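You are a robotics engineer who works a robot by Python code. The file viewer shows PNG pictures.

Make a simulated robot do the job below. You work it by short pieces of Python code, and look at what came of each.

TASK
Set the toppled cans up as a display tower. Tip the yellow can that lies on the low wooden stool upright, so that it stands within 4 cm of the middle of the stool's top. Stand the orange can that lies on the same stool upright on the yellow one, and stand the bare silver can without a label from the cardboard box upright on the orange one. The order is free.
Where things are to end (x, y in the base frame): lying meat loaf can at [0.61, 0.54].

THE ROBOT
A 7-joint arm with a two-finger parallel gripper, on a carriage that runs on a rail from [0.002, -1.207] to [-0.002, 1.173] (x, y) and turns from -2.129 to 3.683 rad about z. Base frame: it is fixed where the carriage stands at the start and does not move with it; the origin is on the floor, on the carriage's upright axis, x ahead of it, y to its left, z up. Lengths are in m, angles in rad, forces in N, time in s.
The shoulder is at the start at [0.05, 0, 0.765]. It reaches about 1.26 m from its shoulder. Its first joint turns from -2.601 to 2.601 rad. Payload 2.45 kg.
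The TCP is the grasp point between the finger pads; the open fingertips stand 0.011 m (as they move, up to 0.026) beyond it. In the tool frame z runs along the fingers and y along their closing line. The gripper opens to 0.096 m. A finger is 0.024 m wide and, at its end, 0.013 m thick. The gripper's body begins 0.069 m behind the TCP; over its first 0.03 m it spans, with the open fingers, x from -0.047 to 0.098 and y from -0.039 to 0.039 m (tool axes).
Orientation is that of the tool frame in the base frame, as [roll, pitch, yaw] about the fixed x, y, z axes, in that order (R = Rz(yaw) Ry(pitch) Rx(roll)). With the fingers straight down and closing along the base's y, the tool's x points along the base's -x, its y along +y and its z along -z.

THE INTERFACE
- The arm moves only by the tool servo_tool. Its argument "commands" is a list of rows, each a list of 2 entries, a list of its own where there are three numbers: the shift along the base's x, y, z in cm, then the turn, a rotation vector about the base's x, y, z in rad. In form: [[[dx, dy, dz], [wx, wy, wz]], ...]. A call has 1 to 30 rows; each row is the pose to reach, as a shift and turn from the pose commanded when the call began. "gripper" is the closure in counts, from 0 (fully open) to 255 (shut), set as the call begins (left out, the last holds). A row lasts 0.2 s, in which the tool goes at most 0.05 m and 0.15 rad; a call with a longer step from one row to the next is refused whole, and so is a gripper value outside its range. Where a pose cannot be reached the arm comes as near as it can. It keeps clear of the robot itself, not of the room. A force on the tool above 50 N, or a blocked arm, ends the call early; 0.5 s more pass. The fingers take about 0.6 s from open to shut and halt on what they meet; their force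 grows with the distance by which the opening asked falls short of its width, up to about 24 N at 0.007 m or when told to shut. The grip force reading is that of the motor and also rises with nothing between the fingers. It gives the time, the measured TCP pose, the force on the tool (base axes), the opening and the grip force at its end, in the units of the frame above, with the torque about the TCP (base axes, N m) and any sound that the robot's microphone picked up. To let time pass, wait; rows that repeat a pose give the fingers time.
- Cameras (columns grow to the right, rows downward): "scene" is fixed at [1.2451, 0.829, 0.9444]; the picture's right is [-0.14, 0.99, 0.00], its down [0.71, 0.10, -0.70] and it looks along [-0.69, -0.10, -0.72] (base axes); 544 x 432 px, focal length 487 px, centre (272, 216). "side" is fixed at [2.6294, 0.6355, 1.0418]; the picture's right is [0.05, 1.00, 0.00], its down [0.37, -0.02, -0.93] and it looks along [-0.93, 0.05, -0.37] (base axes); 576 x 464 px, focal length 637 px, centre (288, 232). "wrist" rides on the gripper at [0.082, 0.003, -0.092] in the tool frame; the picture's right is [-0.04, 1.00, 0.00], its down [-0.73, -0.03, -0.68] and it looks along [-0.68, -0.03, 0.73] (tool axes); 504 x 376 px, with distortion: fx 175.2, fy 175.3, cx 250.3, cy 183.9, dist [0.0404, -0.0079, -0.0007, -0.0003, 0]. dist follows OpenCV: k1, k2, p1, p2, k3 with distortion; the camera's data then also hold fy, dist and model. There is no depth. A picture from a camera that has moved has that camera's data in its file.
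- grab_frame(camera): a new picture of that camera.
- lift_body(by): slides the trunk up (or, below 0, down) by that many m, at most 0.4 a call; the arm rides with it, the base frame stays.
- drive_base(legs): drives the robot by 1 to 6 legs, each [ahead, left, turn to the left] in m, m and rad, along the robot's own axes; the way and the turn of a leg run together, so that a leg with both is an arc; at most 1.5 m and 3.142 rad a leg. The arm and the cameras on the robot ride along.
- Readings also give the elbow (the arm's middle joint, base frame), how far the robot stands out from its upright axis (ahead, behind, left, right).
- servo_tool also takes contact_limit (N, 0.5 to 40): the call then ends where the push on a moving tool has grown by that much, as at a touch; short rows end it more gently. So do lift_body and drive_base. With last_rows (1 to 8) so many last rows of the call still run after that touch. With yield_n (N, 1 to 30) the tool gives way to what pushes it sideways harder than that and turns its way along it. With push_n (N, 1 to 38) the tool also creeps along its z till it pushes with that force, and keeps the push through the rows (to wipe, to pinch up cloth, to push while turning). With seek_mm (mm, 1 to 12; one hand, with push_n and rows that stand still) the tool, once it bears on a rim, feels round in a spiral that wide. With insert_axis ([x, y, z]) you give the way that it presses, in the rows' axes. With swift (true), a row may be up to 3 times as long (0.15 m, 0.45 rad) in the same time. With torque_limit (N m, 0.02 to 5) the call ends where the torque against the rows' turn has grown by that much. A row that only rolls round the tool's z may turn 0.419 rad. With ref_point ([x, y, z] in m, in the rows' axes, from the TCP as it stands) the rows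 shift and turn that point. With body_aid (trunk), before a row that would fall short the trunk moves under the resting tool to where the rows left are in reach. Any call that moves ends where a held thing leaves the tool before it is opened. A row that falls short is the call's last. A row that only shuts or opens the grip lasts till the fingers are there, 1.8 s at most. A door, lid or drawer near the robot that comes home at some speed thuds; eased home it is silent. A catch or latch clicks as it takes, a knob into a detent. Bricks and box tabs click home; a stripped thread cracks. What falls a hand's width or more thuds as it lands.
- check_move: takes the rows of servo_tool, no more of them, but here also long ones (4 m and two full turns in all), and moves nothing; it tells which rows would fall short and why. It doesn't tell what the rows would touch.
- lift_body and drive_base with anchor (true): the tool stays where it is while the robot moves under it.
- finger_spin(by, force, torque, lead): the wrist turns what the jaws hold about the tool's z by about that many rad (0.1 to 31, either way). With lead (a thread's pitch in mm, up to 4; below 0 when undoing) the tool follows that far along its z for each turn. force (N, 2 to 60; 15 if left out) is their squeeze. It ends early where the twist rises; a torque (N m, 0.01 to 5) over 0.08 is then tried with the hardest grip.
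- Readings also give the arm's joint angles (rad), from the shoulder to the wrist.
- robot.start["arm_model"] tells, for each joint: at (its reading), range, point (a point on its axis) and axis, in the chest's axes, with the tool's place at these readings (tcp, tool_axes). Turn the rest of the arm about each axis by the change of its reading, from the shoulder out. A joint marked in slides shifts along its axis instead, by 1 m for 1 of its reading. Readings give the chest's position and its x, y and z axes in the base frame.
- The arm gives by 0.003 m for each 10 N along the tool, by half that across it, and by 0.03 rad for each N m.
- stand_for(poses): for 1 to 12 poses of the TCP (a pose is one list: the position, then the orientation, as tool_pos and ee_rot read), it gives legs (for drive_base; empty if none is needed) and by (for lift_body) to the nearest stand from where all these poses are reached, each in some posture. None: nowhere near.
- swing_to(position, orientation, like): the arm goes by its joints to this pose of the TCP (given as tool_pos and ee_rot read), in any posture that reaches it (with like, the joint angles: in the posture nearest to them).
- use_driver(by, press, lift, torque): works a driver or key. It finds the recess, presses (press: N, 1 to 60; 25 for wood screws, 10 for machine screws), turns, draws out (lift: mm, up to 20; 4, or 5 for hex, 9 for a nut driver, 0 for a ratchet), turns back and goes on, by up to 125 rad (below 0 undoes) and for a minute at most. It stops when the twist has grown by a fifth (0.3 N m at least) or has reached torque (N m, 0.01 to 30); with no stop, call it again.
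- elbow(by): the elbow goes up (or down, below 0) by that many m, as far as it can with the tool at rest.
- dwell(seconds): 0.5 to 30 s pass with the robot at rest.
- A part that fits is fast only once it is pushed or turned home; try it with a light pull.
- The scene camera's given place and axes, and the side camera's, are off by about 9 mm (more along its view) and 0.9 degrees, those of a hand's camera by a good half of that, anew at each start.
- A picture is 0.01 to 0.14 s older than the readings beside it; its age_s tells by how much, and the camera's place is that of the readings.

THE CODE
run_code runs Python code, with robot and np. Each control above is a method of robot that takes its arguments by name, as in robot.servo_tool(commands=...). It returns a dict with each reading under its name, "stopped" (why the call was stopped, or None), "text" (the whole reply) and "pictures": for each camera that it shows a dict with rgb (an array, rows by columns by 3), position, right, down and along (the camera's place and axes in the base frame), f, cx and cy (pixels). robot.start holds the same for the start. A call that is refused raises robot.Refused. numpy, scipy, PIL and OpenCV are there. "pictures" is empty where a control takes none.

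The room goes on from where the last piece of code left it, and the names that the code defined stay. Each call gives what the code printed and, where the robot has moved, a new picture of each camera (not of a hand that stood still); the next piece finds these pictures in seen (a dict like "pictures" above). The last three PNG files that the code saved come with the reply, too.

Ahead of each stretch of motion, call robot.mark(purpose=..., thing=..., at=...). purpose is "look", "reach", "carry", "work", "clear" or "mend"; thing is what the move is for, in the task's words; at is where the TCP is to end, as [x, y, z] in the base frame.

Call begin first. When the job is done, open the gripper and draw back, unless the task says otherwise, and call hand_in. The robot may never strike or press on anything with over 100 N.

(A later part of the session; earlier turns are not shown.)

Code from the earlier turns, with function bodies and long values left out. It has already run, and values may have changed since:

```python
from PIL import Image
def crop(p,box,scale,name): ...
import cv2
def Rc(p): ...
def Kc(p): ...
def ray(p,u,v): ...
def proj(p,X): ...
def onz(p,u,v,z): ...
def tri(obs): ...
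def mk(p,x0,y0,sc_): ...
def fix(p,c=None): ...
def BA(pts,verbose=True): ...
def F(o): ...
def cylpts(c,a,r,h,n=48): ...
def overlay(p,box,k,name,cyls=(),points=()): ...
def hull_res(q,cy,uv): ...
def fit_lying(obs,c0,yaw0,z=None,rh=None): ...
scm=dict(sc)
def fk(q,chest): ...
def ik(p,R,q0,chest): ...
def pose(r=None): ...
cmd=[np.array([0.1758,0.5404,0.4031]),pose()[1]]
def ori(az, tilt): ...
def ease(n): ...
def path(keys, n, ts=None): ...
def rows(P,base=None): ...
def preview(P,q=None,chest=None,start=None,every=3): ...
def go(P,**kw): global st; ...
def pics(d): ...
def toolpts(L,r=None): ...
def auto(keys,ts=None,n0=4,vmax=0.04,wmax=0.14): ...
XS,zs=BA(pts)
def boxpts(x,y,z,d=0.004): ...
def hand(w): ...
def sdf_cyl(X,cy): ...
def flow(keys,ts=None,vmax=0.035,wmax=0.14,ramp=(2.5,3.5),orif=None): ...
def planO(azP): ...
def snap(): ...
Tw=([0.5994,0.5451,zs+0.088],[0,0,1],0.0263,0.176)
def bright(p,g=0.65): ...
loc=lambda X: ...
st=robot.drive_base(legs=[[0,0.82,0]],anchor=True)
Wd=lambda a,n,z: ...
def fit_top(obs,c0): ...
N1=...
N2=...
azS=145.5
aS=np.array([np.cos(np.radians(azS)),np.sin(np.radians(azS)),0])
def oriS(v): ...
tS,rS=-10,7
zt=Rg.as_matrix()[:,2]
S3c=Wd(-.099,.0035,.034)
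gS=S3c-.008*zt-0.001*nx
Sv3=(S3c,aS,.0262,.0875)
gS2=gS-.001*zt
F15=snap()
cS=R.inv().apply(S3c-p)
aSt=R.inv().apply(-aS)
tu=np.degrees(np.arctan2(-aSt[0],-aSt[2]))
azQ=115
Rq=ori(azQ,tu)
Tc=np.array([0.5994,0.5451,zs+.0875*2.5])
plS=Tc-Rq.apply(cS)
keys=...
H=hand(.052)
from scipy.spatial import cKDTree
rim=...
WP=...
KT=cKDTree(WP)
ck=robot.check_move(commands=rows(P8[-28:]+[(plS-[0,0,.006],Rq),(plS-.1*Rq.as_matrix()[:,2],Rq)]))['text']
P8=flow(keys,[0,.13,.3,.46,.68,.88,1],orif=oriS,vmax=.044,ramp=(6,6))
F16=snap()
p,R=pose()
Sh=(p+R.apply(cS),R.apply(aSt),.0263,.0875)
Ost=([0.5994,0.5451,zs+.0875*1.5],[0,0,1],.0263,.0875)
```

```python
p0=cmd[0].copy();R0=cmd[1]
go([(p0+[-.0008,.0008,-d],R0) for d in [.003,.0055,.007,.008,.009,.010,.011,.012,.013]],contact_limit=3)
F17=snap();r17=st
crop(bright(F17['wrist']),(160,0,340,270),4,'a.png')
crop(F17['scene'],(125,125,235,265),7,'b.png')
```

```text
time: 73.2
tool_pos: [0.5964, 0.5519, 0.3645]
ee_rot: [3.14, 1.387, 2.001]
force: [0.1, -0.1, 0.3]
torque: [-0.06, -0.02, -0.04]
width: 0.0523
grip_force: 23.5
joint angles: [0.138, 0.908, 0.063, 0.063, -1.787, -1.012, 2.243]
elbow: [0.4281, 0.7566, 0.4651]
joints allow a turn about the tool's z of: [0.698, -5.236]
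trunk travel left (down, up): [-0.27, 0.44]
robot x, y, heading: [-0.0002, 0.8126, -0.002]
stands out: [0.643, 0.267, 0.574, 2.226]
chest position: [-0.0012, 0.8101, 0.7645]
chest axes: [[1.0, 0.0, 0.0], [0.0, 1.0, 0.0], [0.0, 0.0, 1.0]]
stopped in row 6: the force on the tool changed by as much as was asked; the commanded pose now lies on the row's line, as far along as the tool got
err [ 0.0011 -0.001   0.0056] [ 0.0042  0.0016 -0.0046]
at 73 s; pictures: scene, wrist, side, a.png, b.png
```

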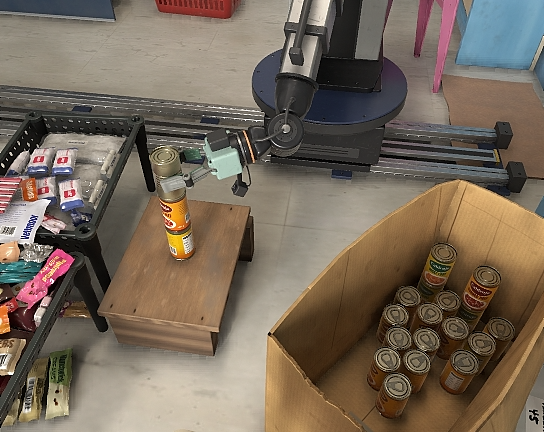

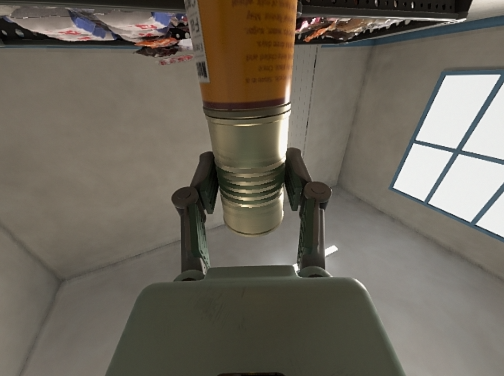

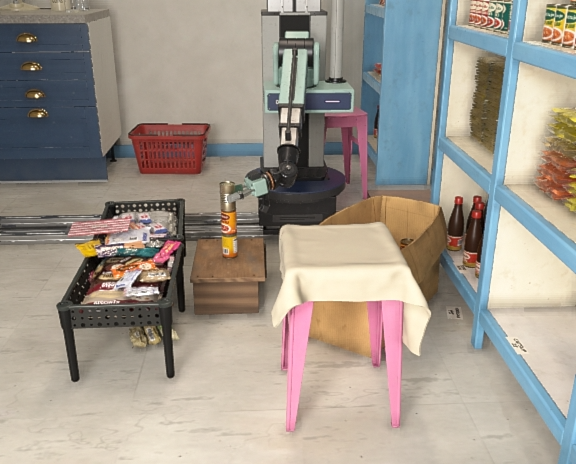

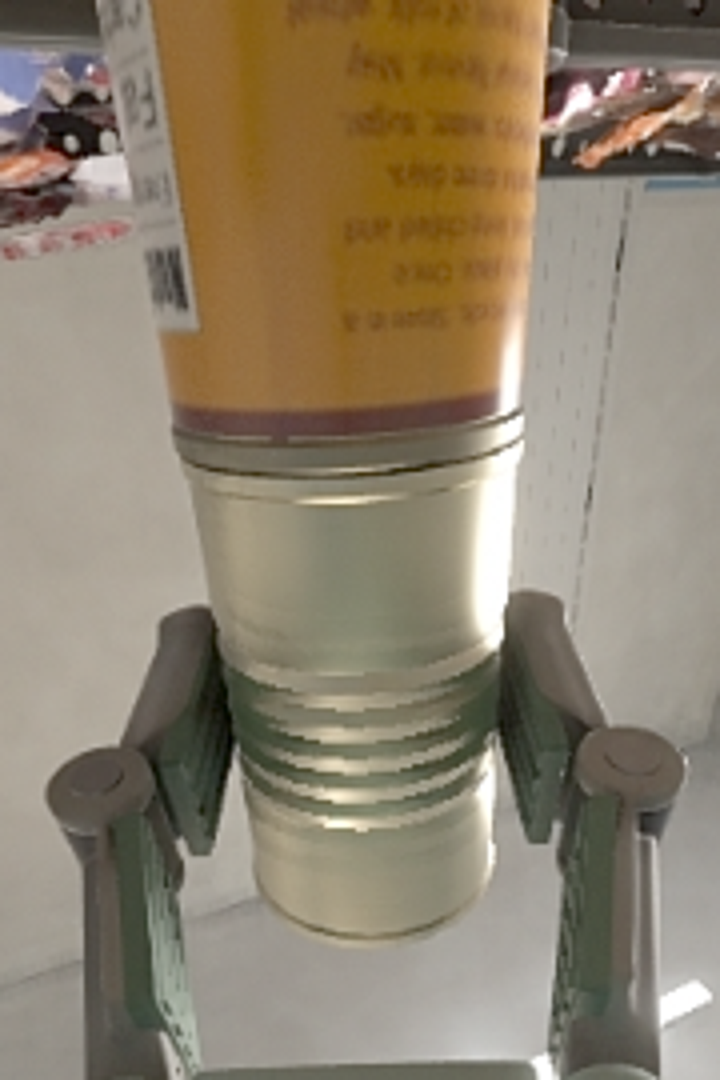

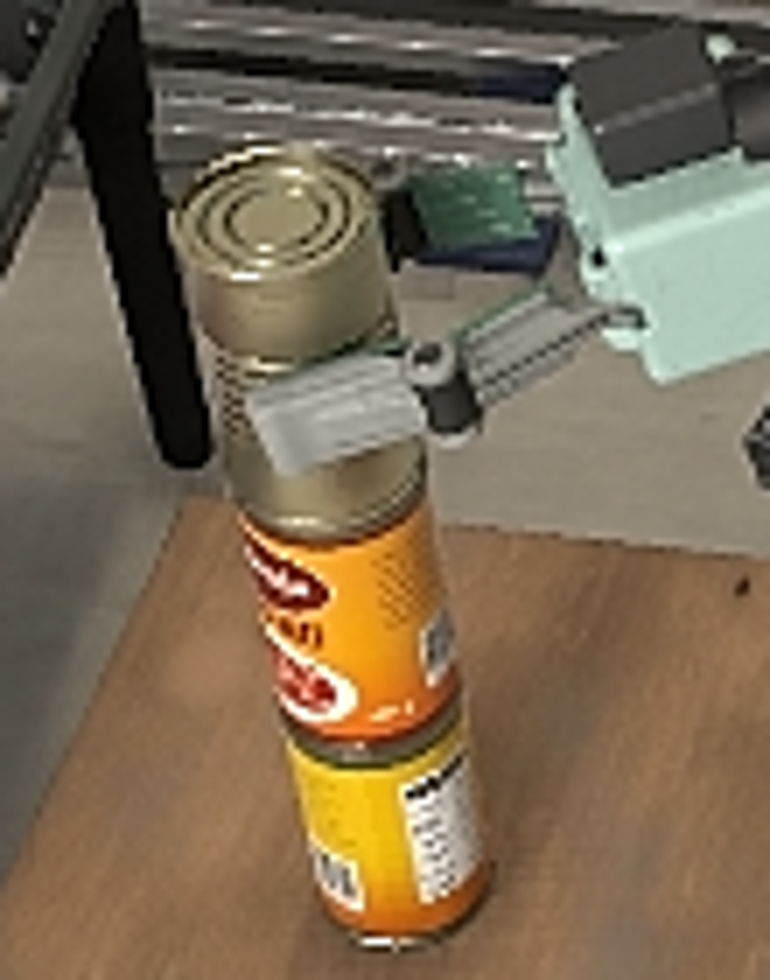

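```python
zt=cmd[1].as_matrix()[:,2];b1=cmd[0]-.065*zt;b2=cmd[0]-.13*zt+[0,0,.07]
P9=flow([(*cmd[0],azQ,tu),(*(b1+[0,0,.012]),azQ,tu),(*b2,azQ,tu)],vmax=.028,ramp=(3,3))
ck=robot.check_move(commands=rows(P9))['text'];print(ck);assert ck.startswith('every')
robot.mark(purpose='clear',thing='bare silver can',at=[float(v) for v in b2])
go([tuple(cmd)],gripper=0)
assert st['width']>.085
go(P9)
F18=snap()
tw=[([0.5994,0.5451,zs+.088*(i+.5)],[0,0,1],.0263,.088) for i in range(3)]
a=overlay(F18['scene'],(95,125,265,365),4,None,tw);b=overlay(F18['side'],(180,165,290,325),6,None,tw)
Image.fromarray(np.hstack([a,b])).save('a.png')
Image.fromarray(np.hstack([overlay(scm,(350,230,530,432),4,None),overlay(F18['scene'],(350,230,530,432),4,None)])).save('b.png')
df=np.abs(cv2.GaussianBlur(np.asarray(F18['scene']['rgb'],float),(0,0),1)-cv2.GaussianBlur(np.asarray(scm['rgb'],float),(0,0),1)).max(2)
Image.fromarray(np.clip(df*4,0,255).astype(np.uint8)).resize((1088,864)).save('c.png')
mid_=np.mean([XS[k] for k in ('fl','fr','nl','nr')],0);print(mid_,np.linalg.norm(mid_[:2]-[.5994,.5451]))
```

```text
every row is in reach
time: 74.2
tool_pos: [0.5965, 0.5517, 0.3645]
ee_rot: [3.14, 1.387, 2.001]
force: [0.4, 0.1, 0.3]
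mean force: [-0.12, -0.11, 0.16]
torque: [0.02, -0.03, -0.01]
width: 0.0957
grip_force: 0.1
joint angles: [0.138, 0.908, 0.063, 0.063, -1.787, -1.012, 2.243]
elbow: [0.4281, 0.7566, 0.4651]
joints allow a turn about the tool's z of: [0.698, -5.236]
trunk travel left (down, up): [-0.27, 0.44]
robot x, y, heading: [-0.0002, 0.8126, -0.002]
stands out: [0.658, 0.267, 0.574, 2.226]
chest position: [-0.0012, 0.8101, 0.7645]
chest axes: [[1.0, 0.0, 0.0], [0.0, 1.0, 0.0], [0.0, 0.0, 1.0]]
err [ 0.0001 -0.0002  0.    ] [0. 0. 0.]
time: 76.4
tool_pos: [0.5426, 0.67, 0.4585]
ee_rot: [-3.127, 1.393, 2.027]
force: [-0.1, -1.0, 0.8]
torque: [0.01, 0.01, 0.02]
width: 0.0957
grip_force: 0.1
joint angles: [-0.131, 0.99, 0.014, 0.014, -1.588, -1.216, 2.126]
elbow: [0.3676, 0.8511, 0.5519]
joints allow a turn about the tool's z of: [0.873, -5.061]
trunk travel left (down, up): [-0.27, 0.44]
robot x, y, heading: [-0.0002, 0.8126, -0.002]
stands out: [0.605, 0.267, 0.574, 2.226]
chest position: [-0.0012, 0.8101, 0.7645]
chest axes: [[1.0, 0.0, 0.0], [0.0, 1.0, 0.0], [0.0, 0.0, 1.0]]
err [-0.0003  0.002   0.0002] [-0.0025  0.0017  0.0055]
[0.6057 0.542  0.1395] 0.007026669292135531
at 76 s; pictures: scene, wrist, side, a.png, b.png, c.png
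```

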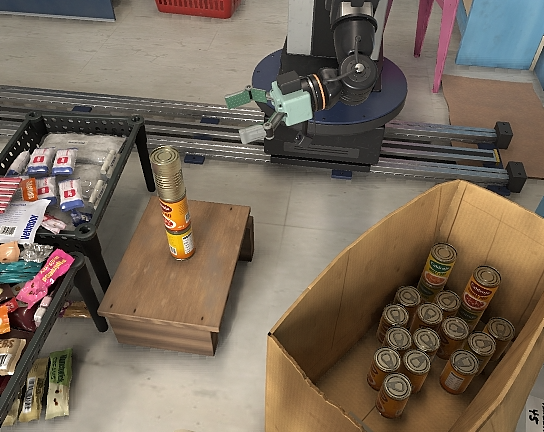

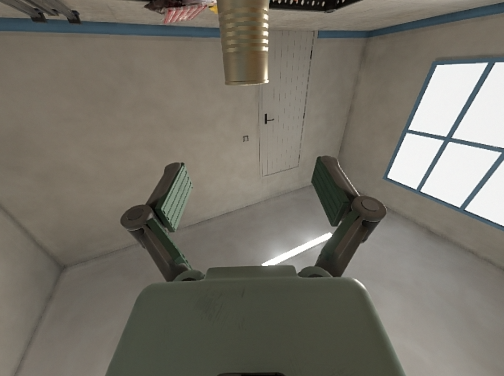

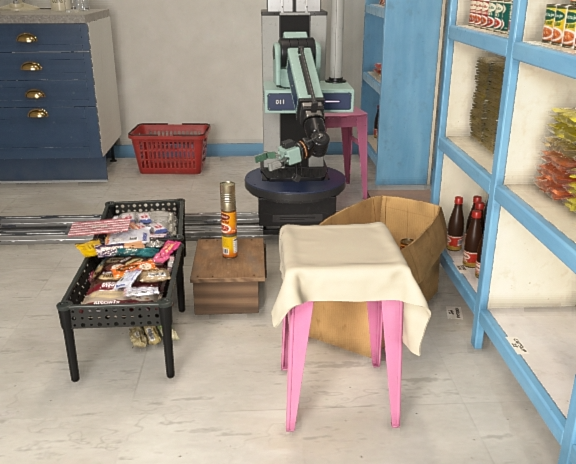

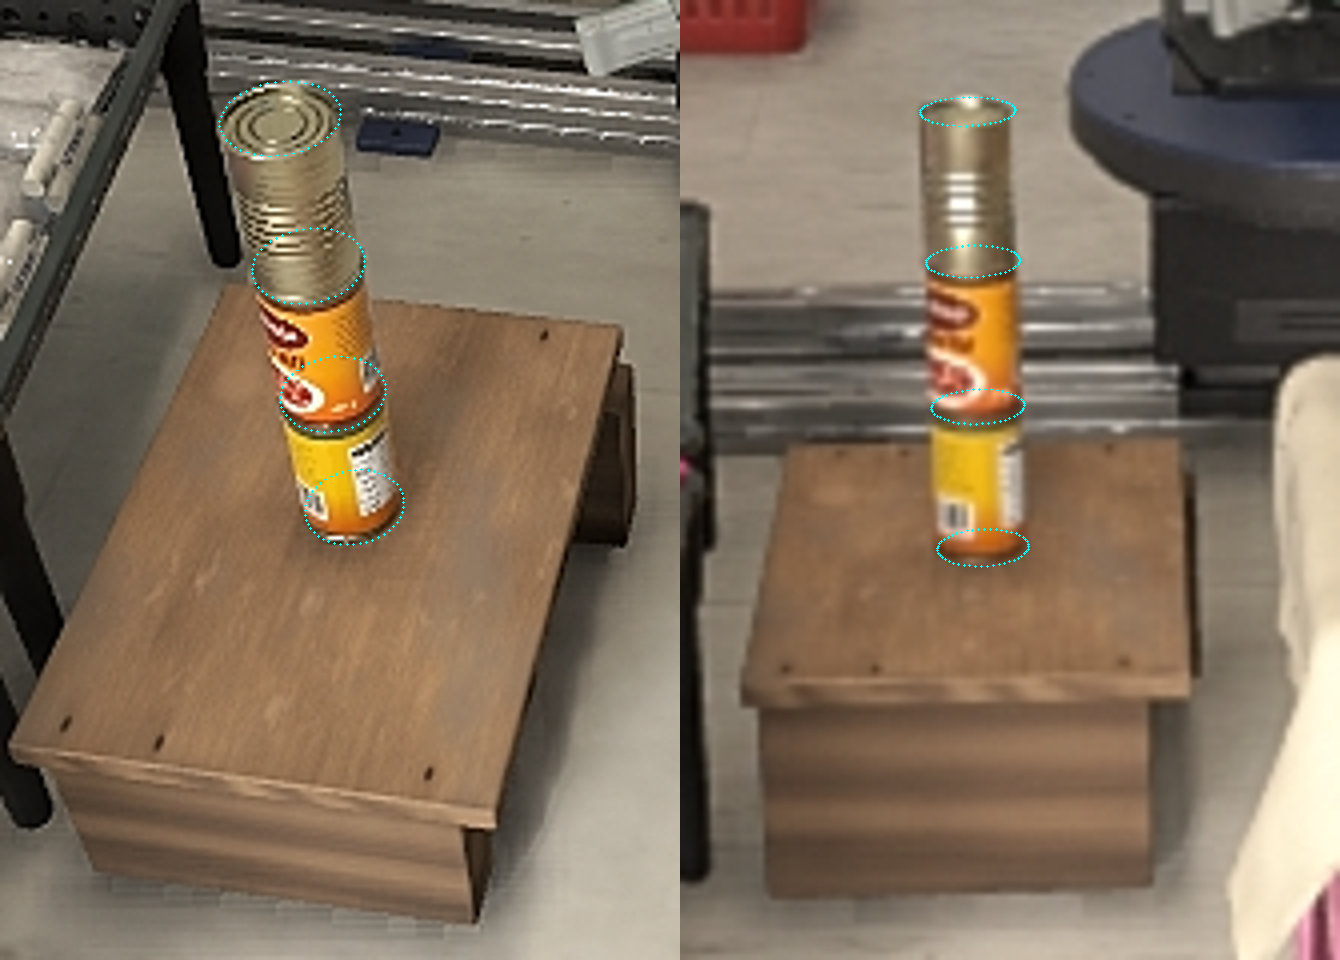

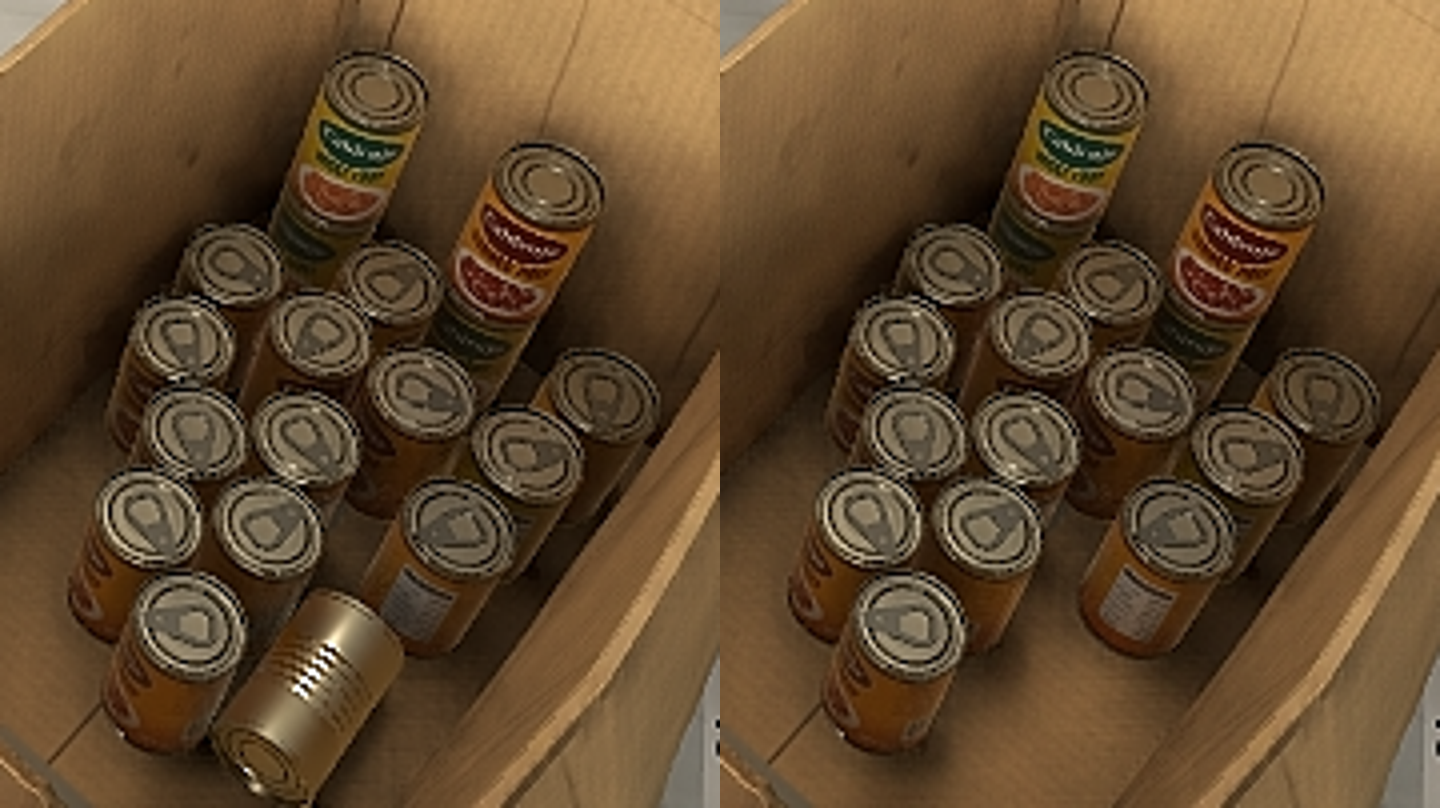

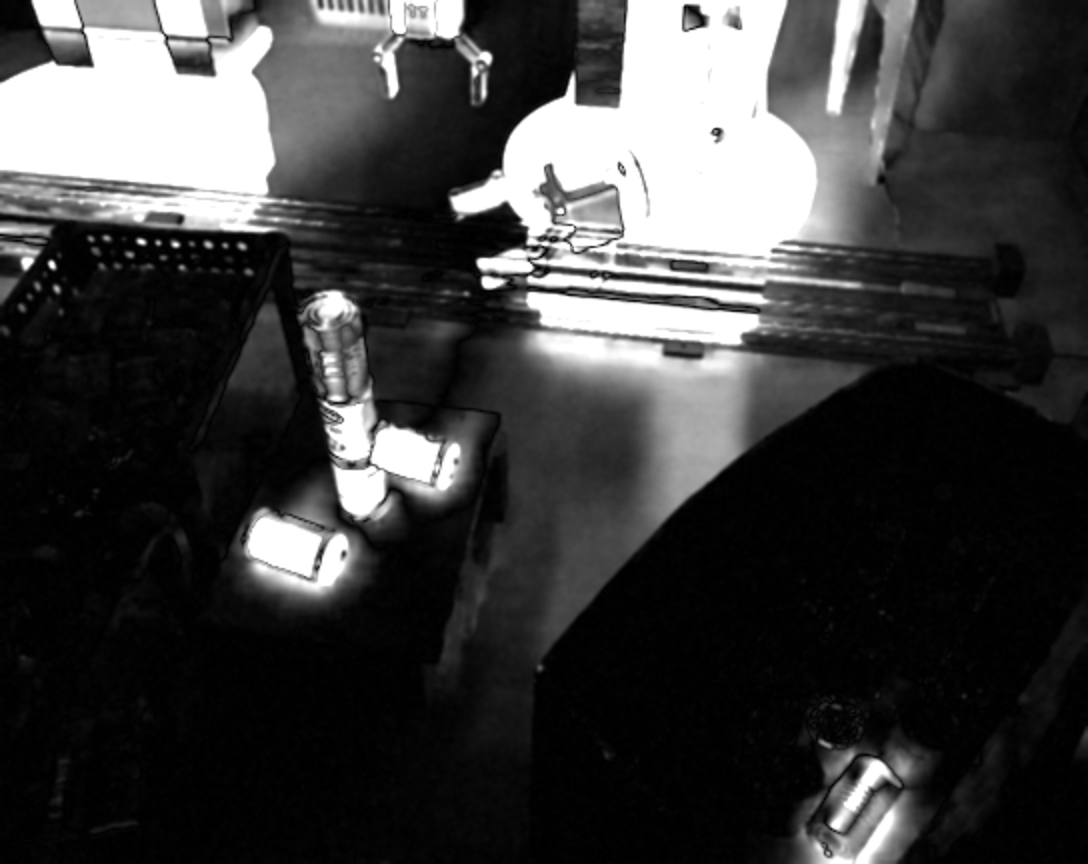

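Request:
hand_in()

```text
Handed in.
```

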